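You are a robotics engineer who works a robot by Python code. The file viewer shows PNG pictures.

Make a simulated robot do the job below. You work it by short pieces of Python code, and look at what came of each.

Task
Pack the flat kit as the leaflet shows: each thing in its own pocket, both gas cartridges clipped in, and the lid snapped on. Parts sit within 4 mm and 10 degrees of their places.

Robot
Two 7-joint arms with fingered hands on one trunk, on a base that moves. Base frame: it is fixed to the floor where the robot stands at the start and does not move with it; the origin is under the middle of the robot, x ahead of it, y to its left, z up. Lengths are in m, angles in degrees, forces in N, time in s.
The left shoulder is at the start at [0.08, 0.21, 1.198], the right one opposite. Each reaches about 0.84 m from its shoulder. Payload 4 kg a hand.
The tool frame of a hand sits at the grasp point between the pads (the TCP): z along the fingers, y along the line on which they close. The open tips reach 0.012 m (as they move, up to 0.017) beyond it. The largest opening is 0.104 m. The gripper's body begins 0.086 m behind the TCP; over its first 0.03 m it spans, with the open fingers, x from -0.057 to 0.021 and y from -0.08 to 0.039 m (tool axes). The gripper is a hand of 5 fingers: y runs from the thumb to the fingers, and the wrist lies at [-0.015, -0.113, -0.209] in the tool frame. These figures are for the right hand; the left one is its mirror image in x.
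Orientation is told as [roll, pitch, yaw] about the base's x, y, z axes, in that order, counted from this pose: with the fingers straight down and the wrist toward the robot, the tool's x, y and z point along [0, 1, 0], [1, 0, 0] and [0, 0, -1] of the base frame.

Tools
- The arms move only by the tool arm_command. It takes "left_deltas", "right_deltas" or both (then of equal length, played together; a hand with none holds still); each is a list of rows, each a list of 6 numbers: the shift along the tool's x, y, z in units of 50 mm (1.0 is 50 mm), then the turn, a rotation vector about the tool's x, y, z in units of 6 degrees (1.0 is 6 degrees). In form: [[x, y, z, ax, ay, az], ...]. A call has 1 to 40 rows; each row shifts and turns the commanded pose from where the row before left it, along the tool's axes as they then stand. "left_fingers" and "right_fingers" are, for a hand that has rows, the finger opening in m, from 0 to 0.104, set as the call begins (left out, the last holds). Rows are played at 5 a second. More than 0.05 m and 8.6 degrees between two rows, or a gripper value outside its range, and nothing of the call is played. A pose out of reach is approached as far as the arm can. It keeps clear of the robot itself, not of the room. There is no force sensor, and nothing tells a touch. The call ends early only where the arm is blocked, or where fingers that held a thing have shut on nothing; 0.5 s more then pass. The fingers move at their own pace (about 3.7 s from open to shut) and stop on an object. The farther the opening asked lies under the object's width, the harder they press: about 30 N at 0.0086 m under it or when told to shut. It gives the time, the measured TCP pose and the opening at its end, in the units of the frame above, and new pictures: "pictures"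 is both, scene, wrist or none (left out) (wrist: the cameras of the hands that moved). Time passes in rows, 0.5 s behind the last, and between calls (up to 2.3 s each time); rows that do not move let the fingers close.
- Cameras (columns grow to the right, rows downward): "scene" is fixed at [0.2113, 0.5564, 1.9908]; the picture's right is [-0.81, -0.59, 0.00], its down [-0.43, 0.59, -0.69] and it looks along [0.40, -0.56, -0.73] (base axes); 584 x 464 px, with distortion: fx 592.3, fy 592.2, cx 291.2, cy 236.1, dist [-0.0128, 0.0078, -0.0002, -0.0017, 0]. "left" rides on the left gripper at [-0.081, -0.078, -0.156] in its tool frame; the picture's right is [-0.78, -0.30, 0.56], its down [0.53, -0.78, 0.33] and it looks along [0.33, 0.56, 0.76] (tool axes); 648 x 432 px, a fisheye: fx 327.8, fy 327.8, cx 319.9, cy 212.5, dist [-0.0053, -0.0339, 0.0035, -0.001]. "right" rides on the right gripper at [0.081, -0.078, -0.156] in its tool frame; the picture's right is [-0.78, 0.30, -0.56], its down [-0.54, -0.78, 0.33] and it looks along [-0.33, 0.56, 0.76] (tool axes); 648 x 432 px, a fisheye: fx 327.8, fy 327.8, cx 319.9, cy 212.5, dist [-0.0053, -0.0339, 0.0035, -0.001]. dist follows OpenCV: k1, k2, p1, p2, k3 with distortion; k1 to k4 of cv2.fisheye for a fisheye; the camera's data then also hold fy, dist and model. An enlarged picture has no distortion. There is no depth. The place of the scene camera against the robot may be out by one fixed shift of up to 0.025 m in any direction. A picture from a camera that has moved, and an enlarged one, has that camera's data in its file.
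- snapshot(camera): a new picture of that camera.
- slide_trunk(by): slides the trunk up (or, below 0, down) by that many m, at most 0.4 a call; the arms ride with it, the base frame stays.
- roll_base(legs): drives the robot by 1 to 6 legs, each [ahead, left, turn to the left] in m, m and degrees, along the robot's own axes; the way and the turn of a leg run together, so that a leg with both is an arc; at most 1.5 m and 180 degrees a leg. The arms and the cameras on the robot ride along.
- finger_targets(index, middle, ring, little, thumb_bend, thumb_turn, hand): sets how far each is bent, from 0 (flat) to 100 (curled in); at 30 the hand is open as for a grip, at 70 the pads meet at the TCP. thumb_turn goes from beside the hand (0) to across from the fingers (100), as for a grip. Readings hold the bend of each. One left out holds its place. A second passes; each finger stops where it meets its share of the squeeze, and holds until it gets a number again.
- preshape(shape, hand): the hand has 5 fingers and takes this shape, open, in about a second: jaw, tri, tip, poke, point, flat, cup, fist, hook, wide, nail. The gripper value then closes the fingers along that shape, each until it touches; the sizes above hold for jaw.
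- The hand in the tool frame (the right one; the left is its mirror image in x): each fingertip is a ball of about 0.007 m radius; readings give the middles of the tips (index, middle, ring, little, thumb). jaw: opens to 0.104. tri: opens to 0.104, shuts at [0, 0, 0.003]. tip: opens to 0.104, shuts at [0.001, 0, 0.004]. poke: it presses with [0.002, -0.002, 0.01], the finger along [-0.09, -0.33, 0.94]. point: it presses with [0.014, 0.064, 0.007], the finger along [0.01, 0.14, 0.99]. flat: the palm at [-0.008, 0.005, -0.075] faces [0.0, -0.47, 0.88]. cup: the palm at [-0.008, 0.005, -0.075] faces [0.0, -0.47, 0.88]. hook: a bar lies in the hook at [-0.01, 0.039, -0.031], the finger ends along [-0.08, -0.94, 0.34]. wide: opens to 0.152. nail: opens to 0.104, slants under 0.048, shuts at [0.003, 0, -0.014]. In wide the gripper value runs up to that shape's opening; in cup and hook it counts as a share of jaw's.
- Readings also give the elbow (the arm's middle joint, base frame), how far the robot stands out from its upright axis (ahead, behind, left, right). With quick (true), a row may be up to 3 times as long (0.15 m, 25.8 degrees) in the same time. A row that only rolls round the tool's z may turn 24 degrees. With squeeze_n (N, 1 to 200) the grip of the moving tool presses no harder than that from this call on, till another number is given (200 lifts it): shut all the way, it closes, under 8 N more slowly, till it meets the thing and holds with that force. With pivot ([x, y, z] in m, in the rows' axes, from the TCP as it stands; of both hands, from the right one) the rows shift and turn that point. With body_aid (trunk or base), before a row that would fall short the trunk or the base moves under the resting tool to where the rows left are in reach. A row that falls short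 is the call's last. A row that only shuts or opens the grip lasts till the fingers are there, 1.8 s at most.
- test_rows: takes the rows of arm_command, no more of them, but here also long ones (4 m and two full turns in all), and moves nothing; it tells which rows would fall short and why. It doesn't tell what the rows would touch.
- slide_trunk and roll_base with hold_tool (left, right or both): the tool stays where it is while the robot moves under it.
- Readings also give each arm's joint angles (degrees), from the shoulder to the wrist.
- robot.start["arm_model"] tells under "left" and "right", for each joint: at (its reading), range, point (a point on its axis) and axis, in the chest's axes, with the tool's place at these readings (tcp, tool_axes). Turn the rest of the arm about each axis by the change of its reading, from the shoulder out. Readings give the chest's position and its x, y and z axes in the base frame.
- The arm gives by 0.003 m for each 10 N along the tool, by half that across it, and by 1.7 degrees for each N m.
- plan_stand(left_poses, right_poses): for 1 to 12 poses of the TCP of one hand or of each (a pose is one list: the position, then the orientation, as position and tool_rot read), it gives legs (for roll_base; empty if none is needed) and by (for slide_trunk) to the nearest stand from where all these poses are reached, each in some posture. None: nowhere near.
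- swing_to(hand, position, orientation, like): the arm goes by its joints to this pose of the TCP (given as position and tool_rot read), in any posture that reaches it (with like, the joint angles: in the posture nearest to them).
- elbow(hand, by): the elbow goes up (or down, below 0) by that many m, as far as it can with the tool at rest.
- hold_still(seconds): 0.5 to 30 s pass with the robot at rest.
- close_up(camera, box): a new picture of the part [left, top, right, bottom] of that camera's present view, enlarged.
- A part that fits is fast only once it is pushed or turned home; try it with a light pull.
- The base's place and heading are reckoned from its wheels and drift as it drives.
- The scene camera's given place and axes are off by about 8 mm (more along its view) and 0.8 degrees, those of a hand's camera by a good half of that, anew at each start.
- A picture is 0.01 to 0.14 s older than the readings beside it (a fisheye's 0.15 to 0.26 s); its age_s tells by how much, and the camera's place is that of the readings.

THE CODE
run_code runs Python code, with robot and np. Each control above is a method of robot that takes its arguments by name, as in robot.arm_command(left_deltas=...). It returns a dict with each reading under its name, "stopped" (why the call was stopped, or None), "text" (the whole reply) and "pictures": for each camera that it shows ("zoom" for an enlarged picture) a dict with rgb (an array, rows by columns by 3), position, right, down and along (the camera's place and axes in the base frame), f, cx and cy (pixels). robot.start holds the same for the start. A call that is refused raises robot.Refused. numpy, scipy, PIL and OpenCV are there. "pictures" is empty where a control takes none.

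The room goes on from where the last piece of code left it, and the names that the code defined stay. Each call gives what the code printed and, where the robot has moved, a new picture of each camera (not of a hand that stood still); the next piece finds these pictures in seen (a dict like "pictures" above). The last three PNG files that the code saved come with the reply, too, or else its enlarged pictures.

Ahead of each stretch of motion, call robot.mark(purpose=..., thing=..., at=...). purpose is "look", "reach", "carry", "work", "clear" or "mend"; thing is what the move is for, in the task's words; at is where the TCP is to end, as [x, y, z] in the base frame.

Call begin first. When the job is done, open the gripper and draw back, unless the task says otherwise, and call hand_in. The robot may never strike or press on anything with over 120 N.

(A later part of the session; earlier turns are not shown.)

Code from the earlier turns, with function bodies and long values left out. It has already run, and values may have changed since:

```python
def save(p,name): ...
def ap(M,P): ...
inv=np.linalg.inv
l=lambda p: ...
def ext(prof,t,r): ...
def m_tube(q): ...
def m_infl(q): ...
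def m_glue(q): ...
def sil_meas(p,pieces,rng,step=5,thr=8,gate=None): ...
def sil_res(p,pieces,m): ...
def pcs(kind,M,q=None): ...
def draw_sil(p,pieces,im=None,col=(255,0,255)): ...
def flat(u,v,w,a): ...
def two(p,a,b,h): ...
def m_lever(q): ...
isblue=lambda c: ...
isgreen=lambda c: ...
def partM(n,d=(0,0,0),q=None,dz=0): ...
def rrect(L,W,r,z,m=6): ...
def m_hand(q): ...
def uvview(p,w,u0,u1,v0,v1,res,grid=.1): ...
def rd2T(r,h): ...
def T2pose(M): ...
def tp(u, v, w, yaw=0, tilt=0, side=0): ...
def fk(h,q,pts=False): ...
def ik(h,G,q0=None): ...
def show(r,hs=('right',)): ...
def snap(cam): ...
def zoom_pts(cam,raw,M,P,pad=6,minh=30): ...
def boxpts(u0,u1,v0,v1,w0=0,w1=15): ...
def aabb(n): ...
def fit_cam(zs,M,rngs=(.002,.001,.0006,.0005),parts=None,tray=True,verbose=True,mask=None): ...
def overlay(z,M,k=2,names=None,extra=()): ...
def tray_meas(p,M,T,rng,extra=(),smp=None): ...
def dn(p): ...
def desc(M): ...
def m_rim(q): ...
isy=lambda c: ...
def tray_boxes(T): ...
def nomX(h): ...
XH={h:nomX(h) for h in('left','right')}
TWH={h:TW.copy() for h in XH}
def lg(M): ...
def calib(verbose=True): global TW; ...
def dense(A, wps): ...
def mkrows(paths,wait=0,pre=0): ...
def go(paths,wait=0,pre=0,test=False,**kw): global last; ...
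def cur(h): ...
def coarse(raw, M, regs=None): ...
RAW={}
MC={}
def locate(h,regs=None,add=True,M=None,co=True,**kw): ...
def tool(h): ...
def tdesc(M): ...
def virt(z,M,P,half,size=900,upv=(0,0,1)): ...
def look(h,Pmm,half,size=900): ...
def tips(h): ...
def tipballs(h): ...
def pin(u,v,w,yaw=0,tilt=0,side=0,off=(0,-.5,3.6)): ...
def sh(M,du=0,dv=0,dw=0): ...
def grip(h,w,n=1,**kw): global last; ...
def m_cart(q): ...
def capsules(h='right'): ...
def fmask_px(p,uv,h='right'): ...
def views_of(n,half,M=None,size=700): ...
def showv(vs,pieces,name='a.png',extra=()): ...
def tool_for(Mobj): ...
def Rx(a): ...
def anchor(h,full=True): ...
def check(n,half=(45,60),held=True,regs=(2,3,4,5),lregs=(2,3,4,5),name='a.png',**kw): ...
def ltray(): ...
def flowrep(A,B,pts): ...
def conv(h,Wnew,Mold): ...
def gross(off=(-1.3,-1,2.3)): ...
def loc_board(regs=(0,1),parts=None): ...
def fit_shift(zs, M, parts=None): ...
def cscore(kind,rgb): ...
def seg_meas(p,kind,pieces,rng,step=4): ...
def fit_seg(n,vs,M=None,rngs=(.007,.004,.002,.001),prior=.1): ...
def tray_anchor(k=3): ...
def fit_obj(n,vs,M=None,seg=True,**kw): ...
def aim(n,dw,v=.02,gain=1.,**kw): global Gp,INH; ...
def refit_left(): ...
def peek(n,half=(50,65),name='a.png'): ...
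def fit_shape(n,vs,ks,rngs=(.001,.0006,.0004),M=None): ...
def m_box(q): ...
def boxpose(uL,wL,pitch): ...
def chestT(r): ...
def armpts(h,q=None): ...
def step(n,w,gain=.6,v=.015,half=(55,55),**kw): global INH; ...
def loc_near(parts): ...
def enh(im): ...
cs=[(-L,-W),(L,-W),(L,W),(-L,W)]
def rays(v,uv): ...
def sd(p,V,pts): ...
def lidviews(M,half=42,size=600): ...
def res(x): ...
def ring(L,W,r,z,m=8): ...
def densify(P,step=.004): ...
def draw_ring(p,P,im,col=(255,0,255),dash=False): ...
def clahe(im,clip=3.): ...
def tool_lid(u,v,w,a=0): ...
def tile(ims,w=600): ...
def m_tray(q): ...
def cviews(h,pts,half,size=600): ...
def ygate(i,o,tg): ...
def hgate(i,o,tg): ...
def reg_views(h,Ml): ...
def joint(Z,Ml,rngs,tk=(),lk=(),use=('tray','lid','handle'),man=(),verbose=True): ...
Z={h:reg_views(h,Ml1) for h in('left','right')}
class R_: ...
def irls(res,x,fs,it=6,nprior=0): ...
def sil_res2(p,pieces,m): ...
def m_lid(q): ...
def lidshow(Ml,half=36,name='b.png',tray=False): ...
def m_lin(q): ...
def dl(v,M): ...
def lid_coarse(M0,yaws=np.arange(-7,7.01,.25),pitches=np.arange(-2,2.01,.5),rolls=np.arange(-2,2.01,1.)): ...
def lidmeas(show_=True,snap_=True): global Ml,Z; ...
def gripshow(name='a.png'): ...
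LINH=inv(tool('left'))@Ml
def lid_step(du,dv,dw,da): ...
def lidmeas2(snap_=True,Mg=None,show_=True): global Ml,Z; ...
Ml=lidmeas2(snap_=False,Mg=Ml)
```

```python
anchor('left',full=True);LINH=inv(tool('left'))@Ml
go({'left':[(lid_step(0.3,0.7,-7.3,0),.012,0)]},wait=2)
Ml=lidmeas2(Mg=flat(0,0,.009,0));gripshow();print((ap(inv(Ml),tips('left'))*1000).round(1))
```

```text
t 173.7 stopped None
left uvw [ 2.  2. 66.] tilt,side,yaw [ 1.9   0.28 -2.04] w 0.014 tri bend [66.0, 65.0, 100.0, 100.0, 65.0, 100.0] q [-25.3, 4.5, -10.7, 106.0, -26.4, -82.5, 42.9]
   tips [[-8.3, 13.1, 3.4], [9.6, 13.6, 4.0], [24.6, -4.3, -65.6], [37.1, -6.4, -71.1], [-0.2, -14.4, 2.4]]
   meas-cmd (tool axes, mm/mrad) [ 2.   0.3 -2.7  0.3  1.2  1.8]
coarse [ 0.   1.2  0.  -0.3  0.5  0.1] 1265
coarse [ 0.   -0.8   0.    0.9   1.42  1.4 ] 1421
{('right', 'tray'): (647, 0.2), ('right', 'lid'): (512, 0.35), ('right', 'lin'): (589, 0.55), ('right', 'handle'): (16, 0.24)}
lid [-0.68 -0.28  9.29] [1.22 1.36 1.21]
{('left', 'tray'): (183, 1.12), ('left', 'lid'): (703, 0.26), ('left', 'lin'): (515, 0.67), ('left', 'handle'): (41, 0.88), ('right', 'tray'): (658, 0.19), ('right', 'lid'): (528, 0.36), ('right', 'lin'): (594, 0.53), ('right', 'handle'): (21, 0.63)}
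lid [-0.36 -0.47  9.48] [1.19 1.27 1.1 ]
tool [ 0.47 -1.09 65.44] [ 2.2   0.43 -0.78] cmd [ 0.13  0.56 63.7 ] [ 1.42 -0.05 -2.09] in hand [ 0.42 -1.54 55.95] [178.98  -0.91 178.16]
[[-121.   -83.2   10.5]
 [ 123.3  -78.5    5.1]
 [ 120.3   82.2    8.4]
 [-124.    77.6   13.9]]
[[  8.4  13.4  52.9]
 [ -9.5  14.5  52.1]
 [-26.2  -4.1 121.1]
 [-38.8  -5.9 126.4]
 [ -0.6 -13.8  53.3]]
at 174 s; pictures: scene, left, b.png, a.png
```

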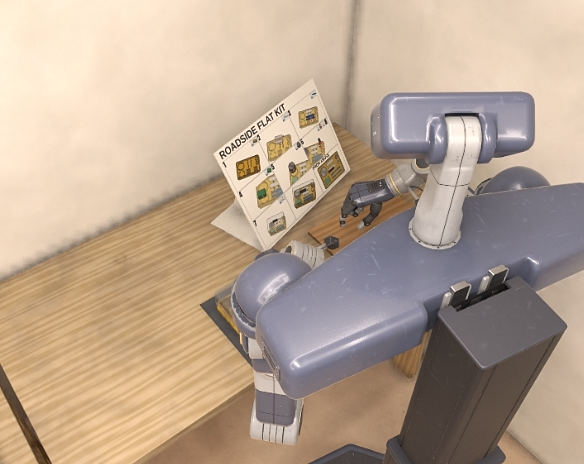

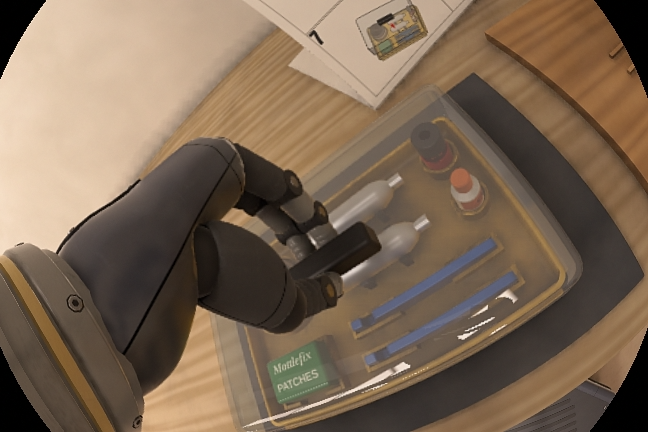

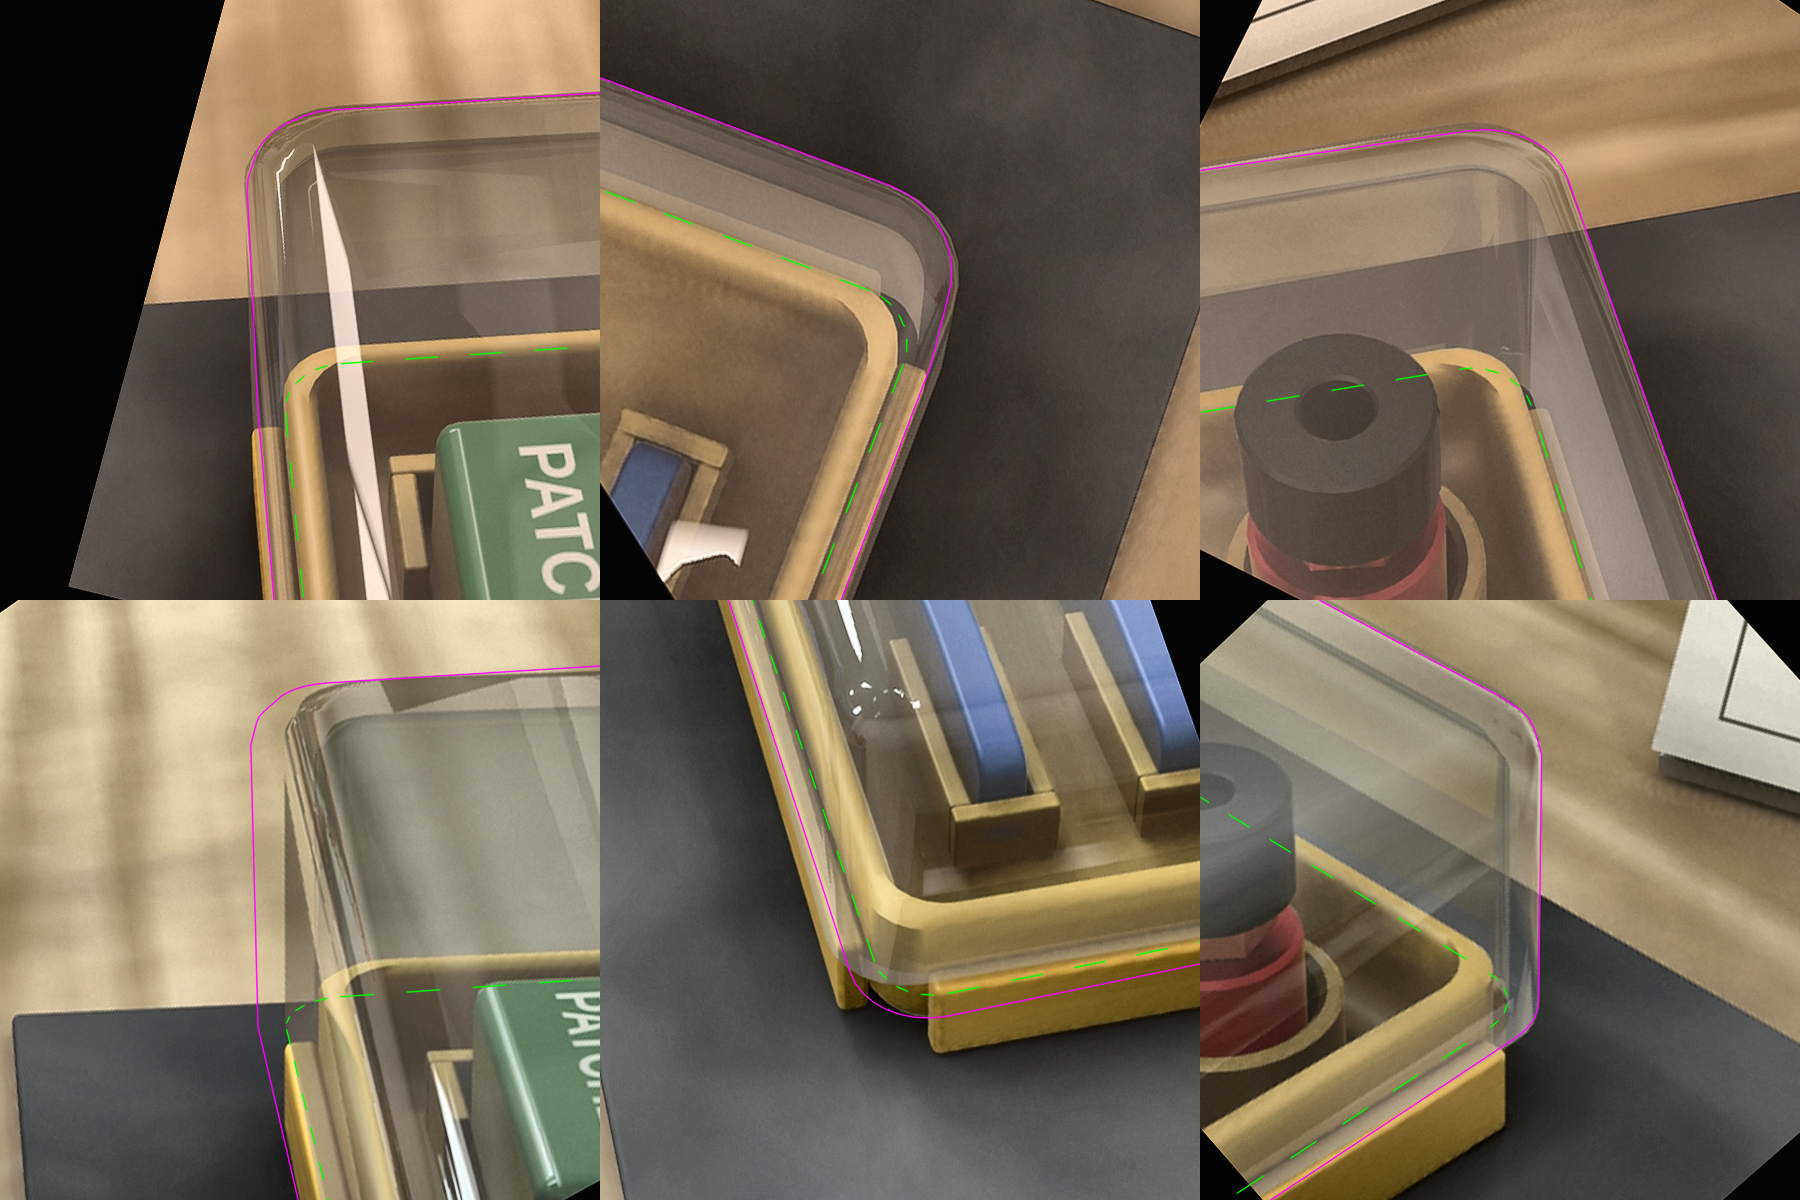

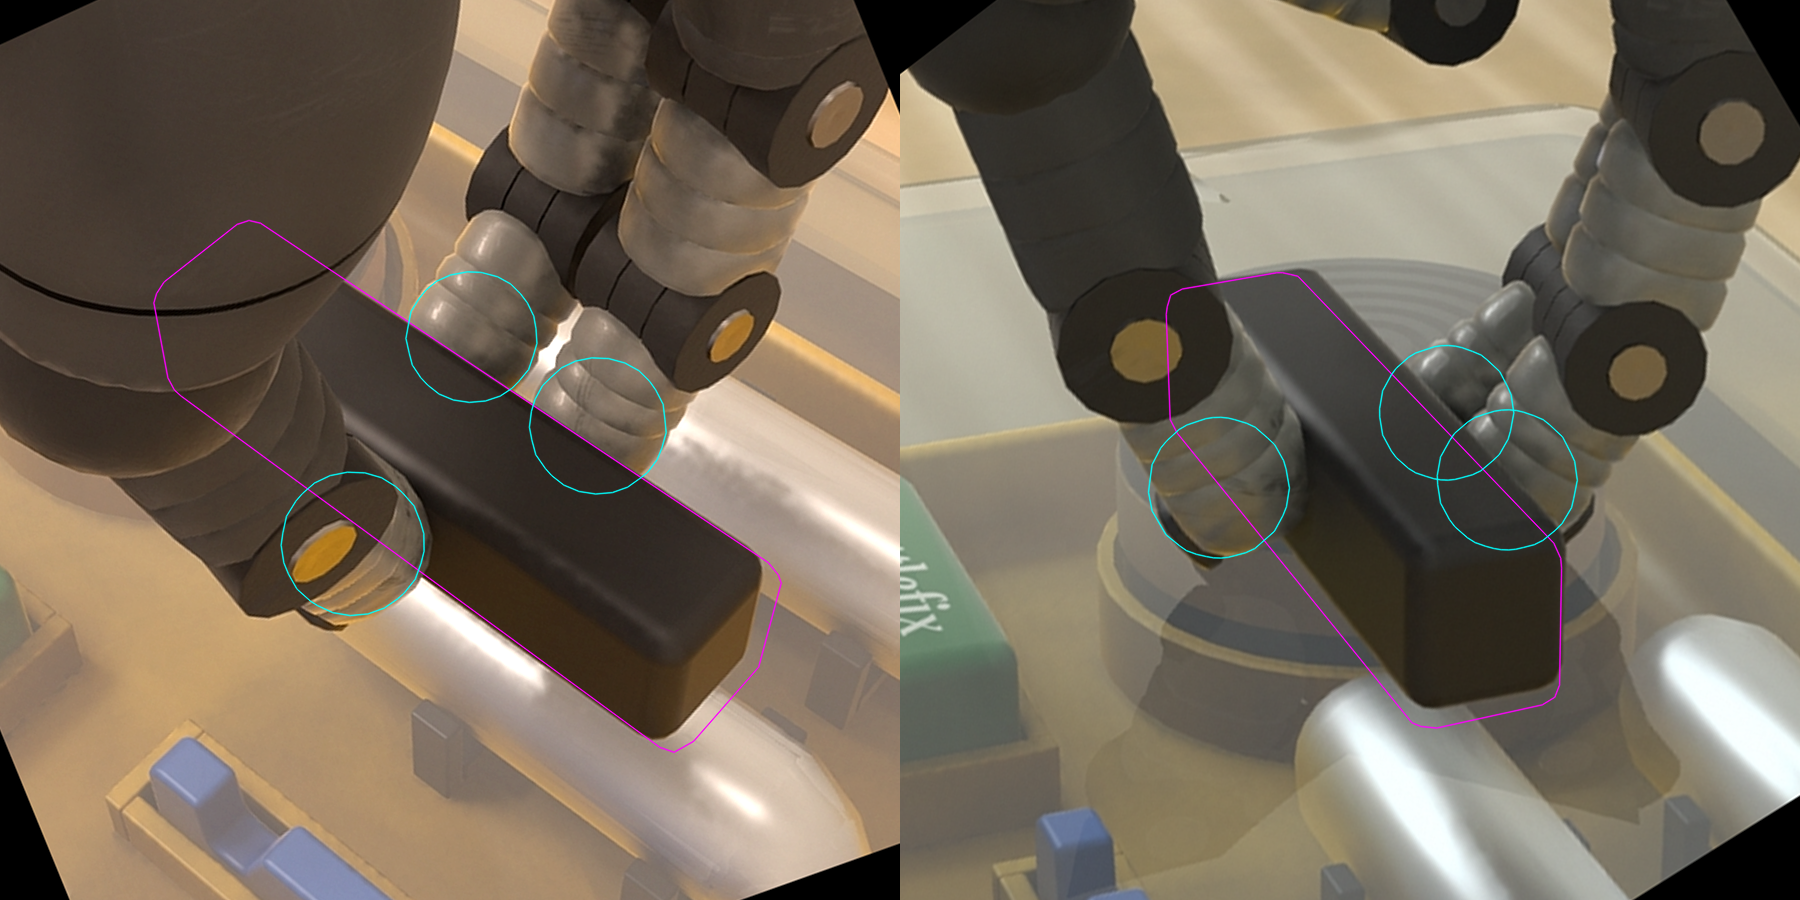

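```python
def lidmeas3(snap_=True,Mg=None,show_=True,dz=0):
    global Z,Ml
    MC['left']=sh(cur('left'),0,0,dz)@XH['left']
    if snap_:
        for h in('left','right'):RAW[h]=snap(h)
        Z={'left':reg_views('left',Mg),'right':reg_views('right',Mg)}
    Za=Z
    Z={'left':Za['left']};Mi=lid_coarse(Mg,yaws=np.arange(-1.5,1.51,.25),pitches=[-.5,0,.5],rolls=[-1,0,1])
    Mi,_=joint(Z,Mi,(.0012,.0009,.0007,.0005,.0004),use=('lid','handle'),verbose=False);rel=inv(MC['left'])@Mi
    Z={'right':Za['right']};joint(Z,Mg,(.002,.001,.0006),use=('tray',),verbose=False)
    Mr,_=joint(Z,Mg,(.0015,.0012,.0009,.0007,.0005,.0004),use=('tray','lid','handle'))
    Z=Za;MC['left']=Mr@inv(rel)
    Ml,ms=joint(Z,Mr,(.001,.0007,.0005,.0004),use=('tray','lid','handle'))
    print('tool',*tdesc(tool('left')),'cmd',*tdesc(cur('left')),'in hand',*desc(inv(tool('left'))@Ml))
    print((ap(Ml,np.array([[x,y,0] for x,y in cs])/1000)*1000).round(1))
    if show_:lidshow(Ml)
    return Ml
Ml=lidmeas3(False,flat(0,0,.0095,0));print((ap(inv(Ml),tips('left'))*1000).round(1))
def seam(name='a.png'):
    V=[look('right',p,14,600) for p in[(-112,-80,9),(118,-76,8),(121,72,8)]];save(np.hstack([v['rgb'] for v in V]),name);return V
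S0=seam()
```

```text
coarse [ 0.    0.   -1.2  -0.1   0.27 -0.2 ] 1258
{('right', 'tray'): (651, 0.19), ('right', 'lid'): (850, 0.13), ('right', 'handle'): (106, 0.35)}
lid [-0.15 -0.05 10.  ] [-0.02 -0.02 -0.42]
{('left', 'tray'): (413, 0.23), ('left', 'lid'): (674, 0.22), ('left', 'handle'): (44, 0.97), ('right', 'tray'): (658, 0.18), ('right', 'lid'): (846, 0.14), ('right', 'handle'): (115, 0.38)}
lid [-0.21 -0.05 10.01] [ 0.    0.01 -0.42]
tool [ 0.51  0.92 65.13] [ 1.71  0.14 -2.11] cmd [ 0.13  0.56 63.7 ] [ 1.42 -0.05 -2.09] in hand [ 0.54 -2.64 55.07] [178.29   0.08 178.31]
[[-123.   -79.5   10. ]
 [ 121.4  -81.3   10. ]
 [ 122.5   79.5   10. ]
 [-121.8   81.3   10. ]]
[[  9.4  13.9  52.1]
 [ -8.5  15.   51.6]
 [-23.9  -4.6 120.6]
 [-36.5  -6.4 126.1]
 [  0.5 -13.3  52.3]]
at 174 s; pictures: b.png, a.png
```

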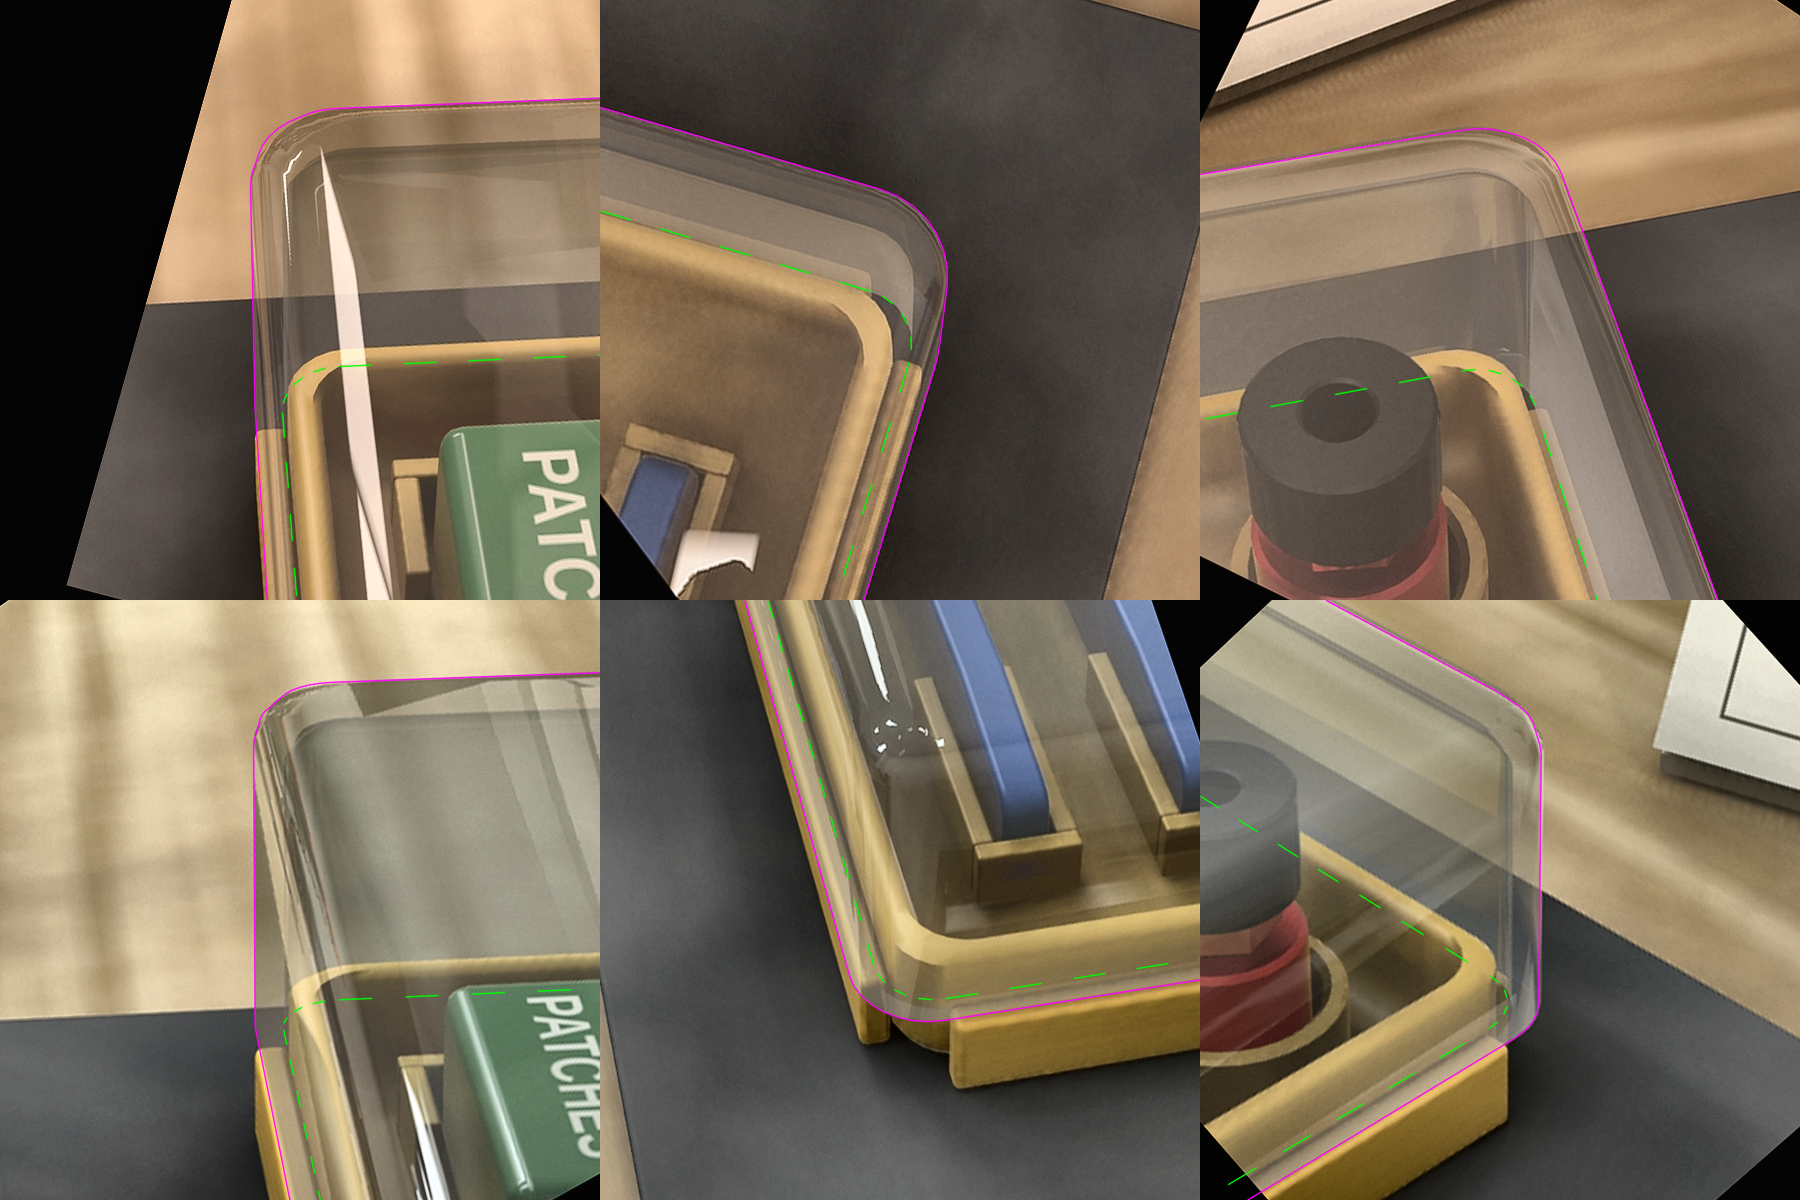

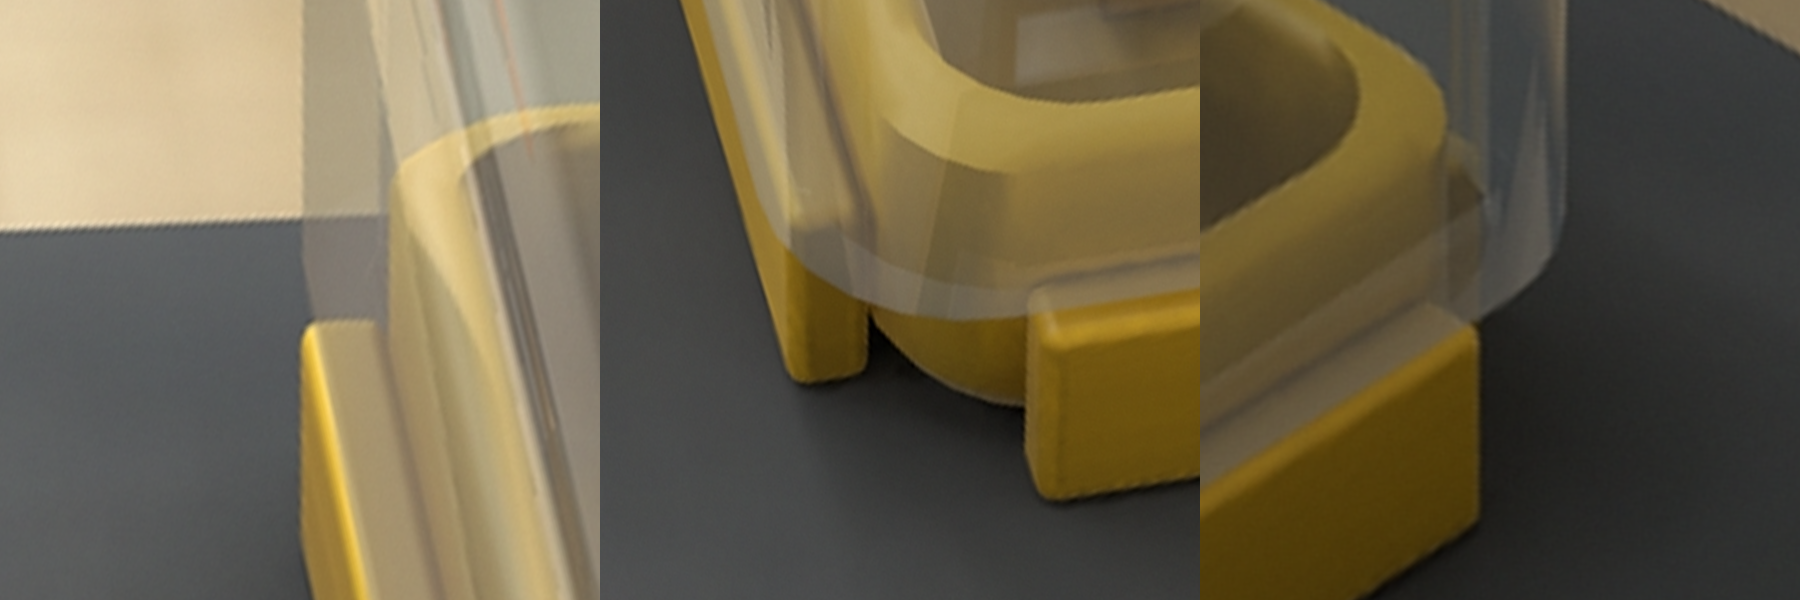

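```python
T_touch=cur('left').copy();LINH=inv(tool('left'))@Ml
Tp=sh(T_touch,0,0,-12)
robot.mark(purpose='work',thing='lid',at=(TWH['left']@Tp)[:3,3].round(4).tolist())
go({'left':[(Tp,.012,0)]},pre=1,wait=2,left_fingers=0.0,squeeze_n=20)
Ml=lidmeas3(True,flat(0,0,.009,-.2),dz=9);print((ap(inv(Ml),tips('left'))*1000).round(1));S1=seam();gripshow('c.png')
```

```text
t 175.7 stopped None
left uvw [ 4.1  0.5 64.4] tilt,side,yaw [ 2.6  -0.32 -1.87] w 0.0131 tri bend [67.0, 67.0, 100.0, 100.0, 65.0, 100.0] q [-25.2, 4.0, -10.6, 105.5, -26.6, -80.8, 43.6]
   tips [[-7.7, 12.3, 2.9], [9.1, 12.0, 3.1], [24.9, -4.3, -64.6], [37.4, -5.2, -69.9], [0.9, -13.2, 1.9]]
   meas-cmd (tool axes, mm/mrad) [ -0.1  -0.9 -13.1 -11.9  -9.1  -1.7]
coarse [-0.6  -1.2  -1.6  -0.8   0.8   0.17] 1231
{('right', 'tray'): (649, 0.07), ('right', 'lid'): (841, 0.15), ('right', 'handle'): (140, 0.23)}
lid [0.   0.23 9.44] [-0.24  0.22 -0.41]
{('left', 'tray'): (418, 0.25), ('left', 'lid'): (685, 0.16), ('left', 'handle'): (46, 0.64), ('right', 'tray'): (656, 0.19), ('right', 'lid'): (843, 0.14), ('right', 'handle'): (139, 0.19)}
lid [-0.03  0.22  9.48] [-0.23  0.24 -0.4 ]
tool [ 0.99  1.67 62.85] [ 2.46 -0.31 -1.97] cmd [ 0.13  0.56 51.7 ] [ 1.42 -0.05 -2.09] in hand [ 1.25 -3.77 53.25] [177.32  -0.61 178.46]
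[[-122.7  -79.3   10.3]
 [ 121.6  -81.     9.3]
 [ 122.7   79.8    8.6]
 [-121.6   81.5    9.7]]
[[  8.8  13.4  51.1]
 [ -8.   13.6  50.8]
 [-24.9  -5.4 117.5]
 [-37.5  -6.2 122.6]
 [ -0.5 -11.8  50.9]]
at 176 s; pictures: scene, b.png, a.png, c.png
```

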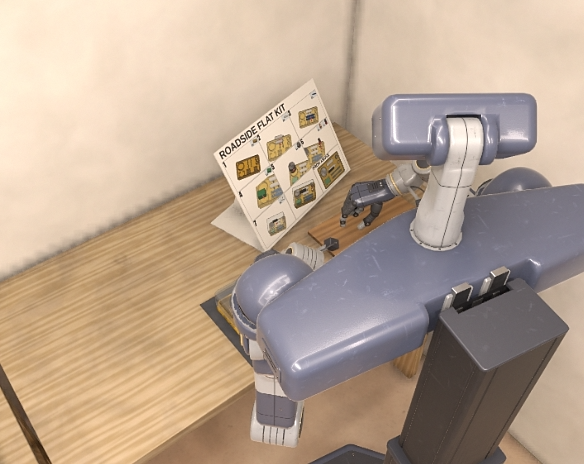

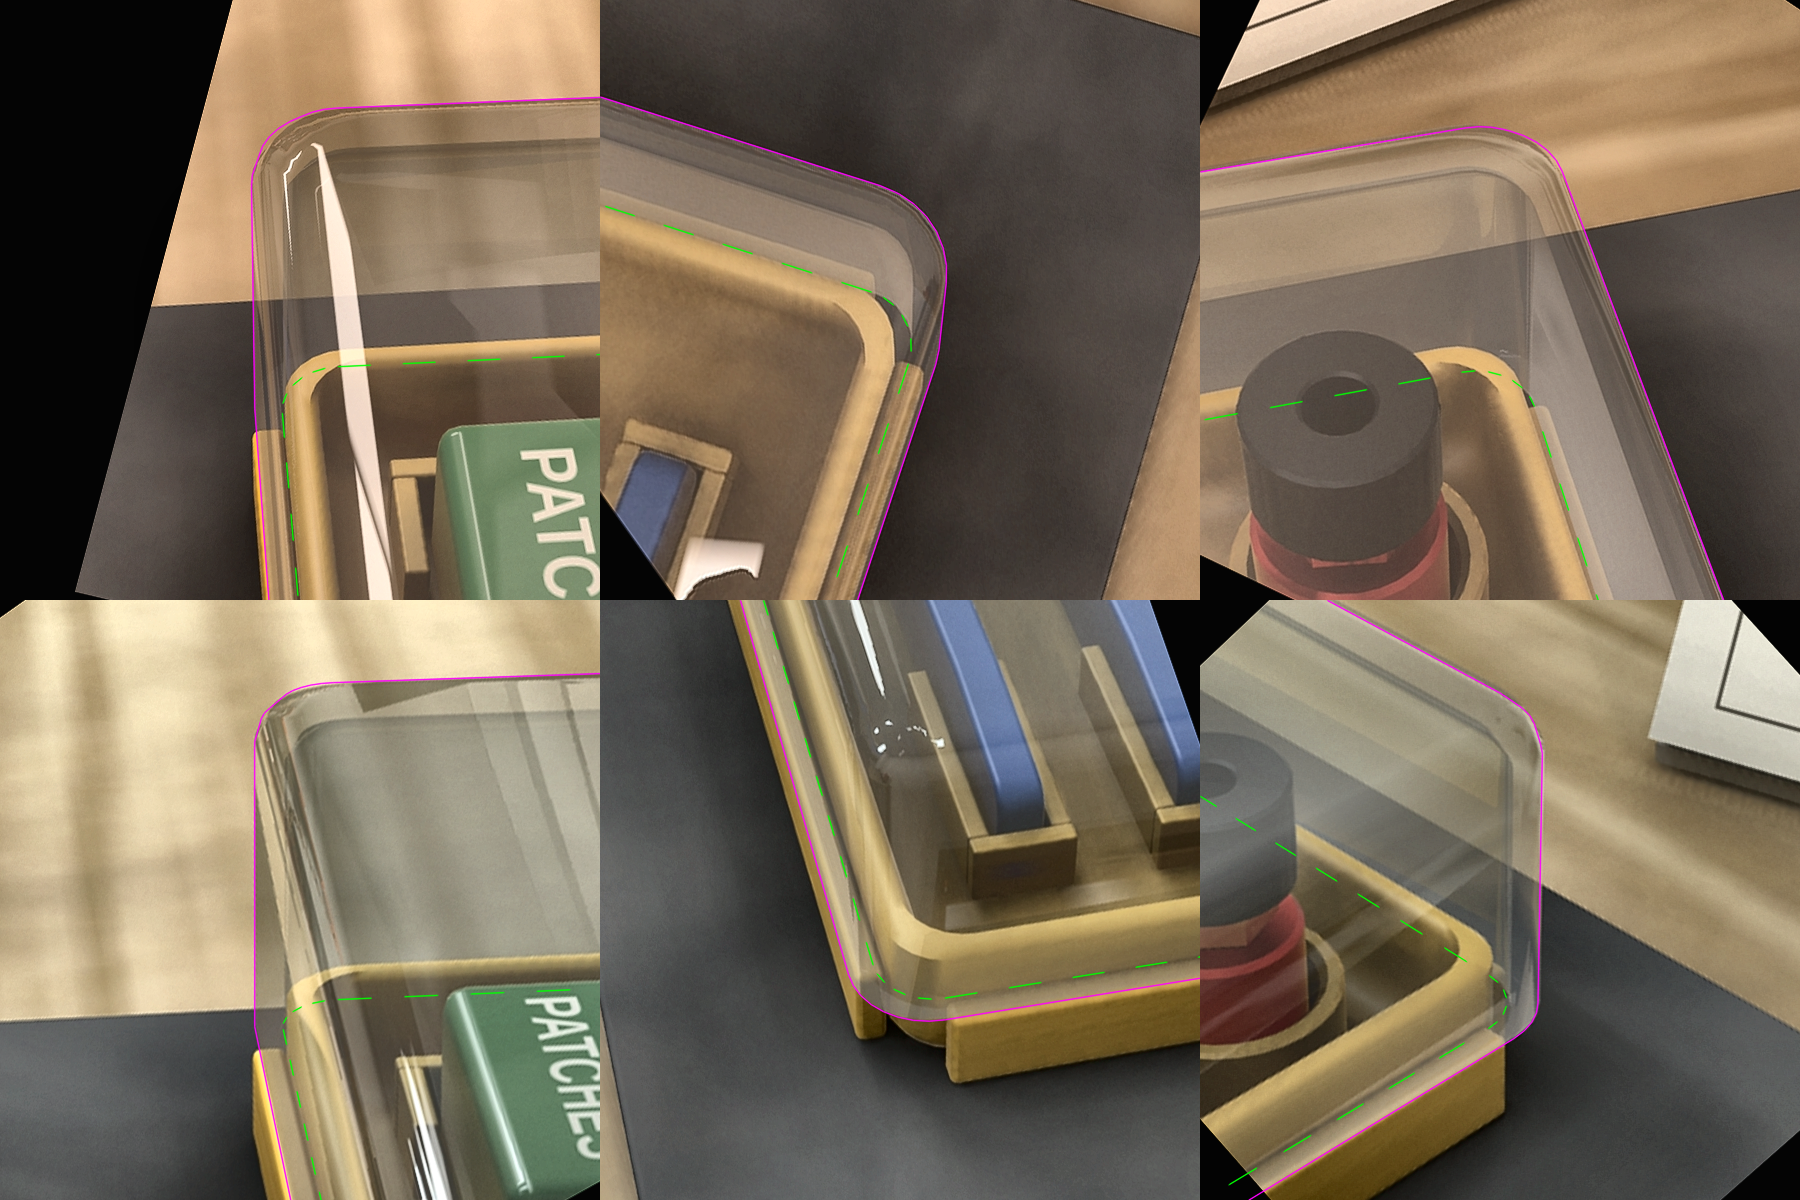

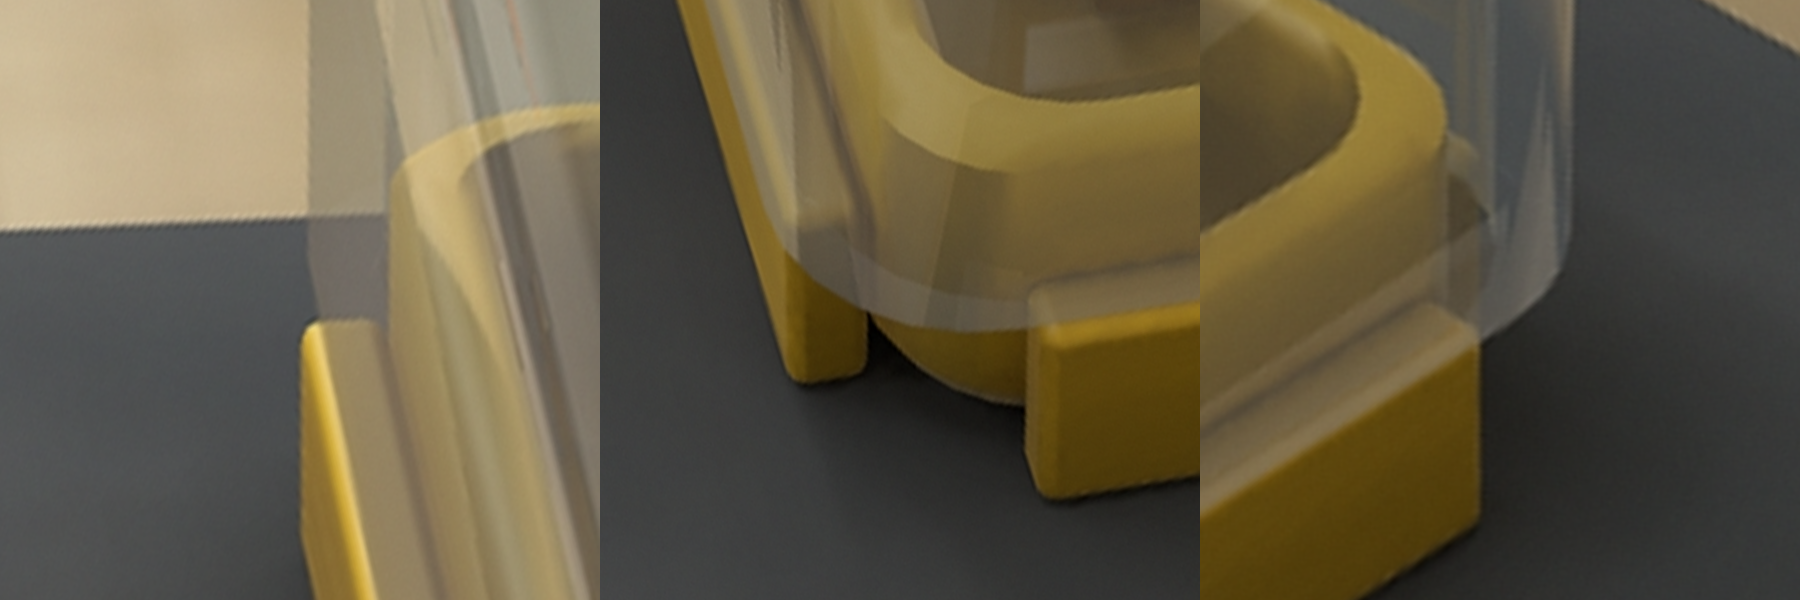

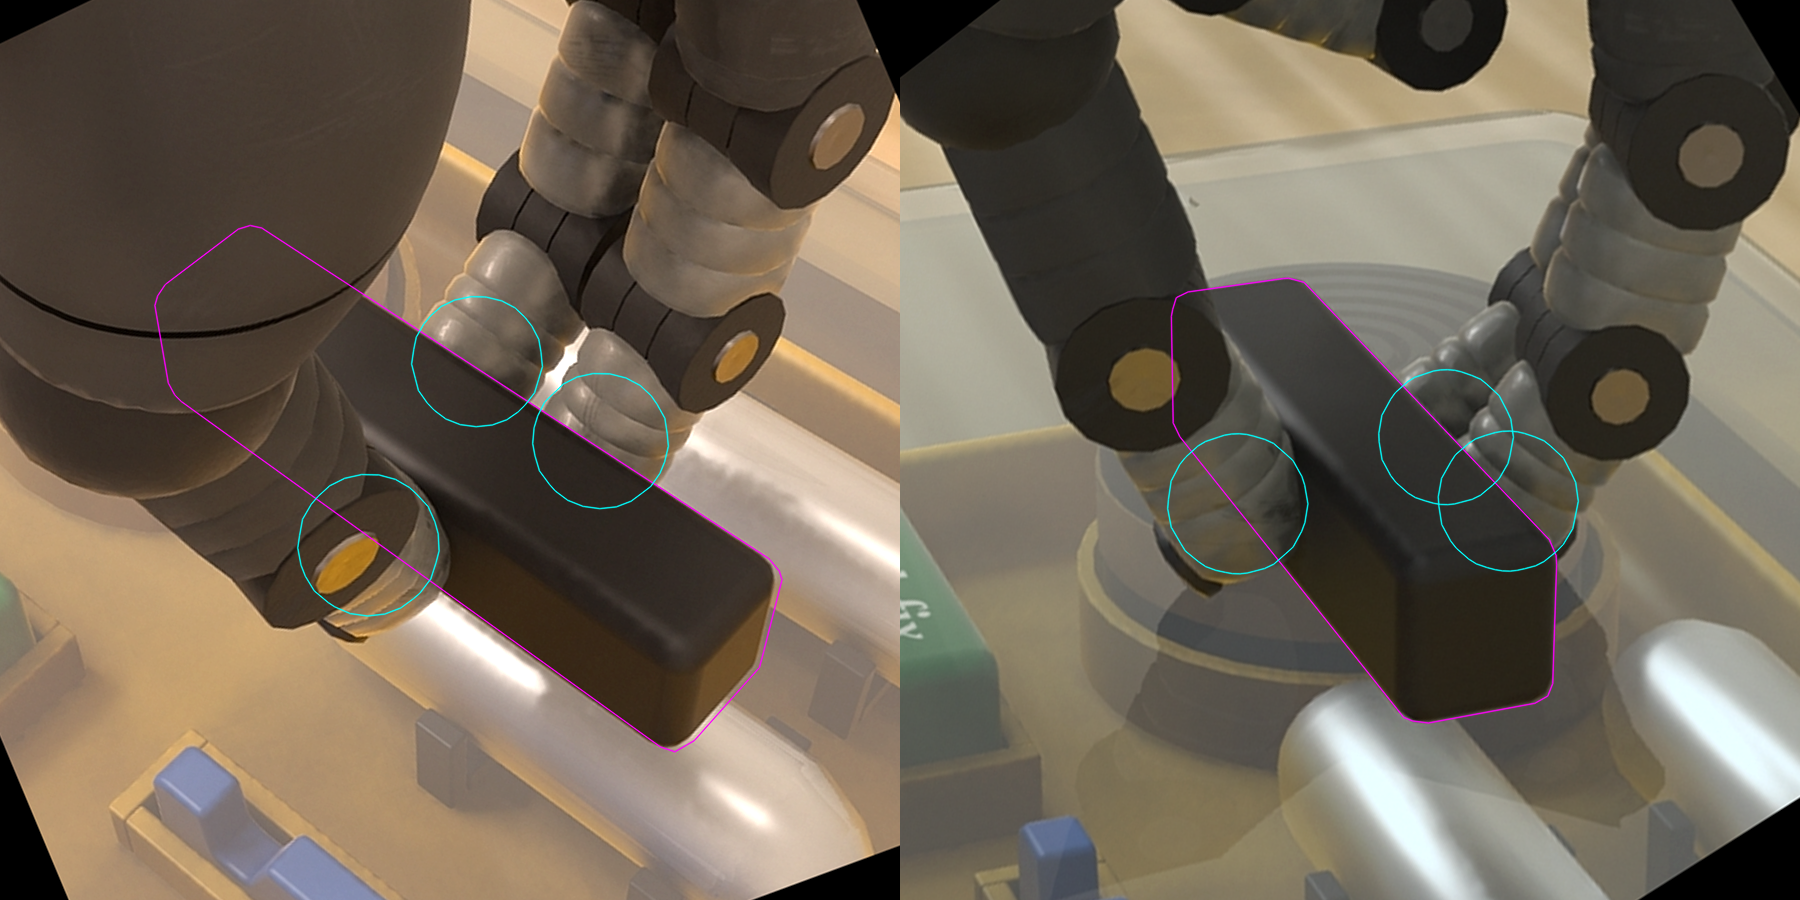

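```python
Tp=sh(T_touch,-1.2,-1.2,-18)
robot.mark(purpose='work',thing='lid',at=(TWH['left']@Tp)[:3,3].round(4).tolist())
go({'left':[(Tp,.012,0)]},wait=1)
Ml=lidmeas3(True,flat(0,0,.009,-.3),dz=16);print((ap(inv(Ml),tips('left'))*1000).round(1));S2=seam()
```

```text
t 176.6 stopped None
left uvw [ 3.1  0.1 62.6] tilt,side,yaw [ 3.   -0.42 -1.98] w 0.0134 tri bend [67.0, 67.0, 100.0, 100.0, 65.0, 100.0] q [-25.1, 3.5, -10.6, 105.5, -26.8, -79.9, 43.8]
   tips [[-7.7, 12.3, 2.9], [9.1, 12.0, 3.1], [24.9, -4.3, -64.6], [37.4, -5.2, -69.9], [0.9, -13.2, 1.9]]
   meas-cmd (tool axes, mm/mrad) [ -0.4   0.1 -17.3 -18.9 -10.9   0.1]
coarse [-1.6  -0.4  -0.6  -1.4   0.88 -0.07] 1261
{('right', 'tray'): (663, 0.21), ('right', 'lid'): (795, 0.34), ('right', 'handle'): (62, 0.97)}
lid [0.17 0.15 8.61] [ 0.3   0.12 -0.3 ]
{('left', 'lid'): (713, 0.11), ('left', 'tray'): (95, 1.11), ('right', 'tray'): (664, 0.2), ('right', 'lid'): (795, 0.33), ('right', 'handle'): (58, 0.99)}
lid [0.01 0.2  8.5 ] [ 0.37  0.16 -0.3 ]
tool [ 0.26 -0.59 62.27] [ 3.13 -0.98 -2.  ] cmd [-1.07 -0.64 45.7 ] [ 1.42 -0.05 -2.09] in hand [ 1.2  -2.15 53.72] [177.27  -1.23 178.37]
[[-122.6  -79.6    8.3]
 [ 121.8  -80.8    7.7]
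 [ 122.6   80.     8.7]
 [-121.7   81.2    9.4]]
[[  8.2  11.7  51.6]
 [ -8.6  12.   51.1]
 [-26.3  -7.1 117.6]
 [-38.9  -7.9 122.6]
 [ -1.1 -13.5  51.2]]
at 177 s; pictures: scene, b.png, a.png
```

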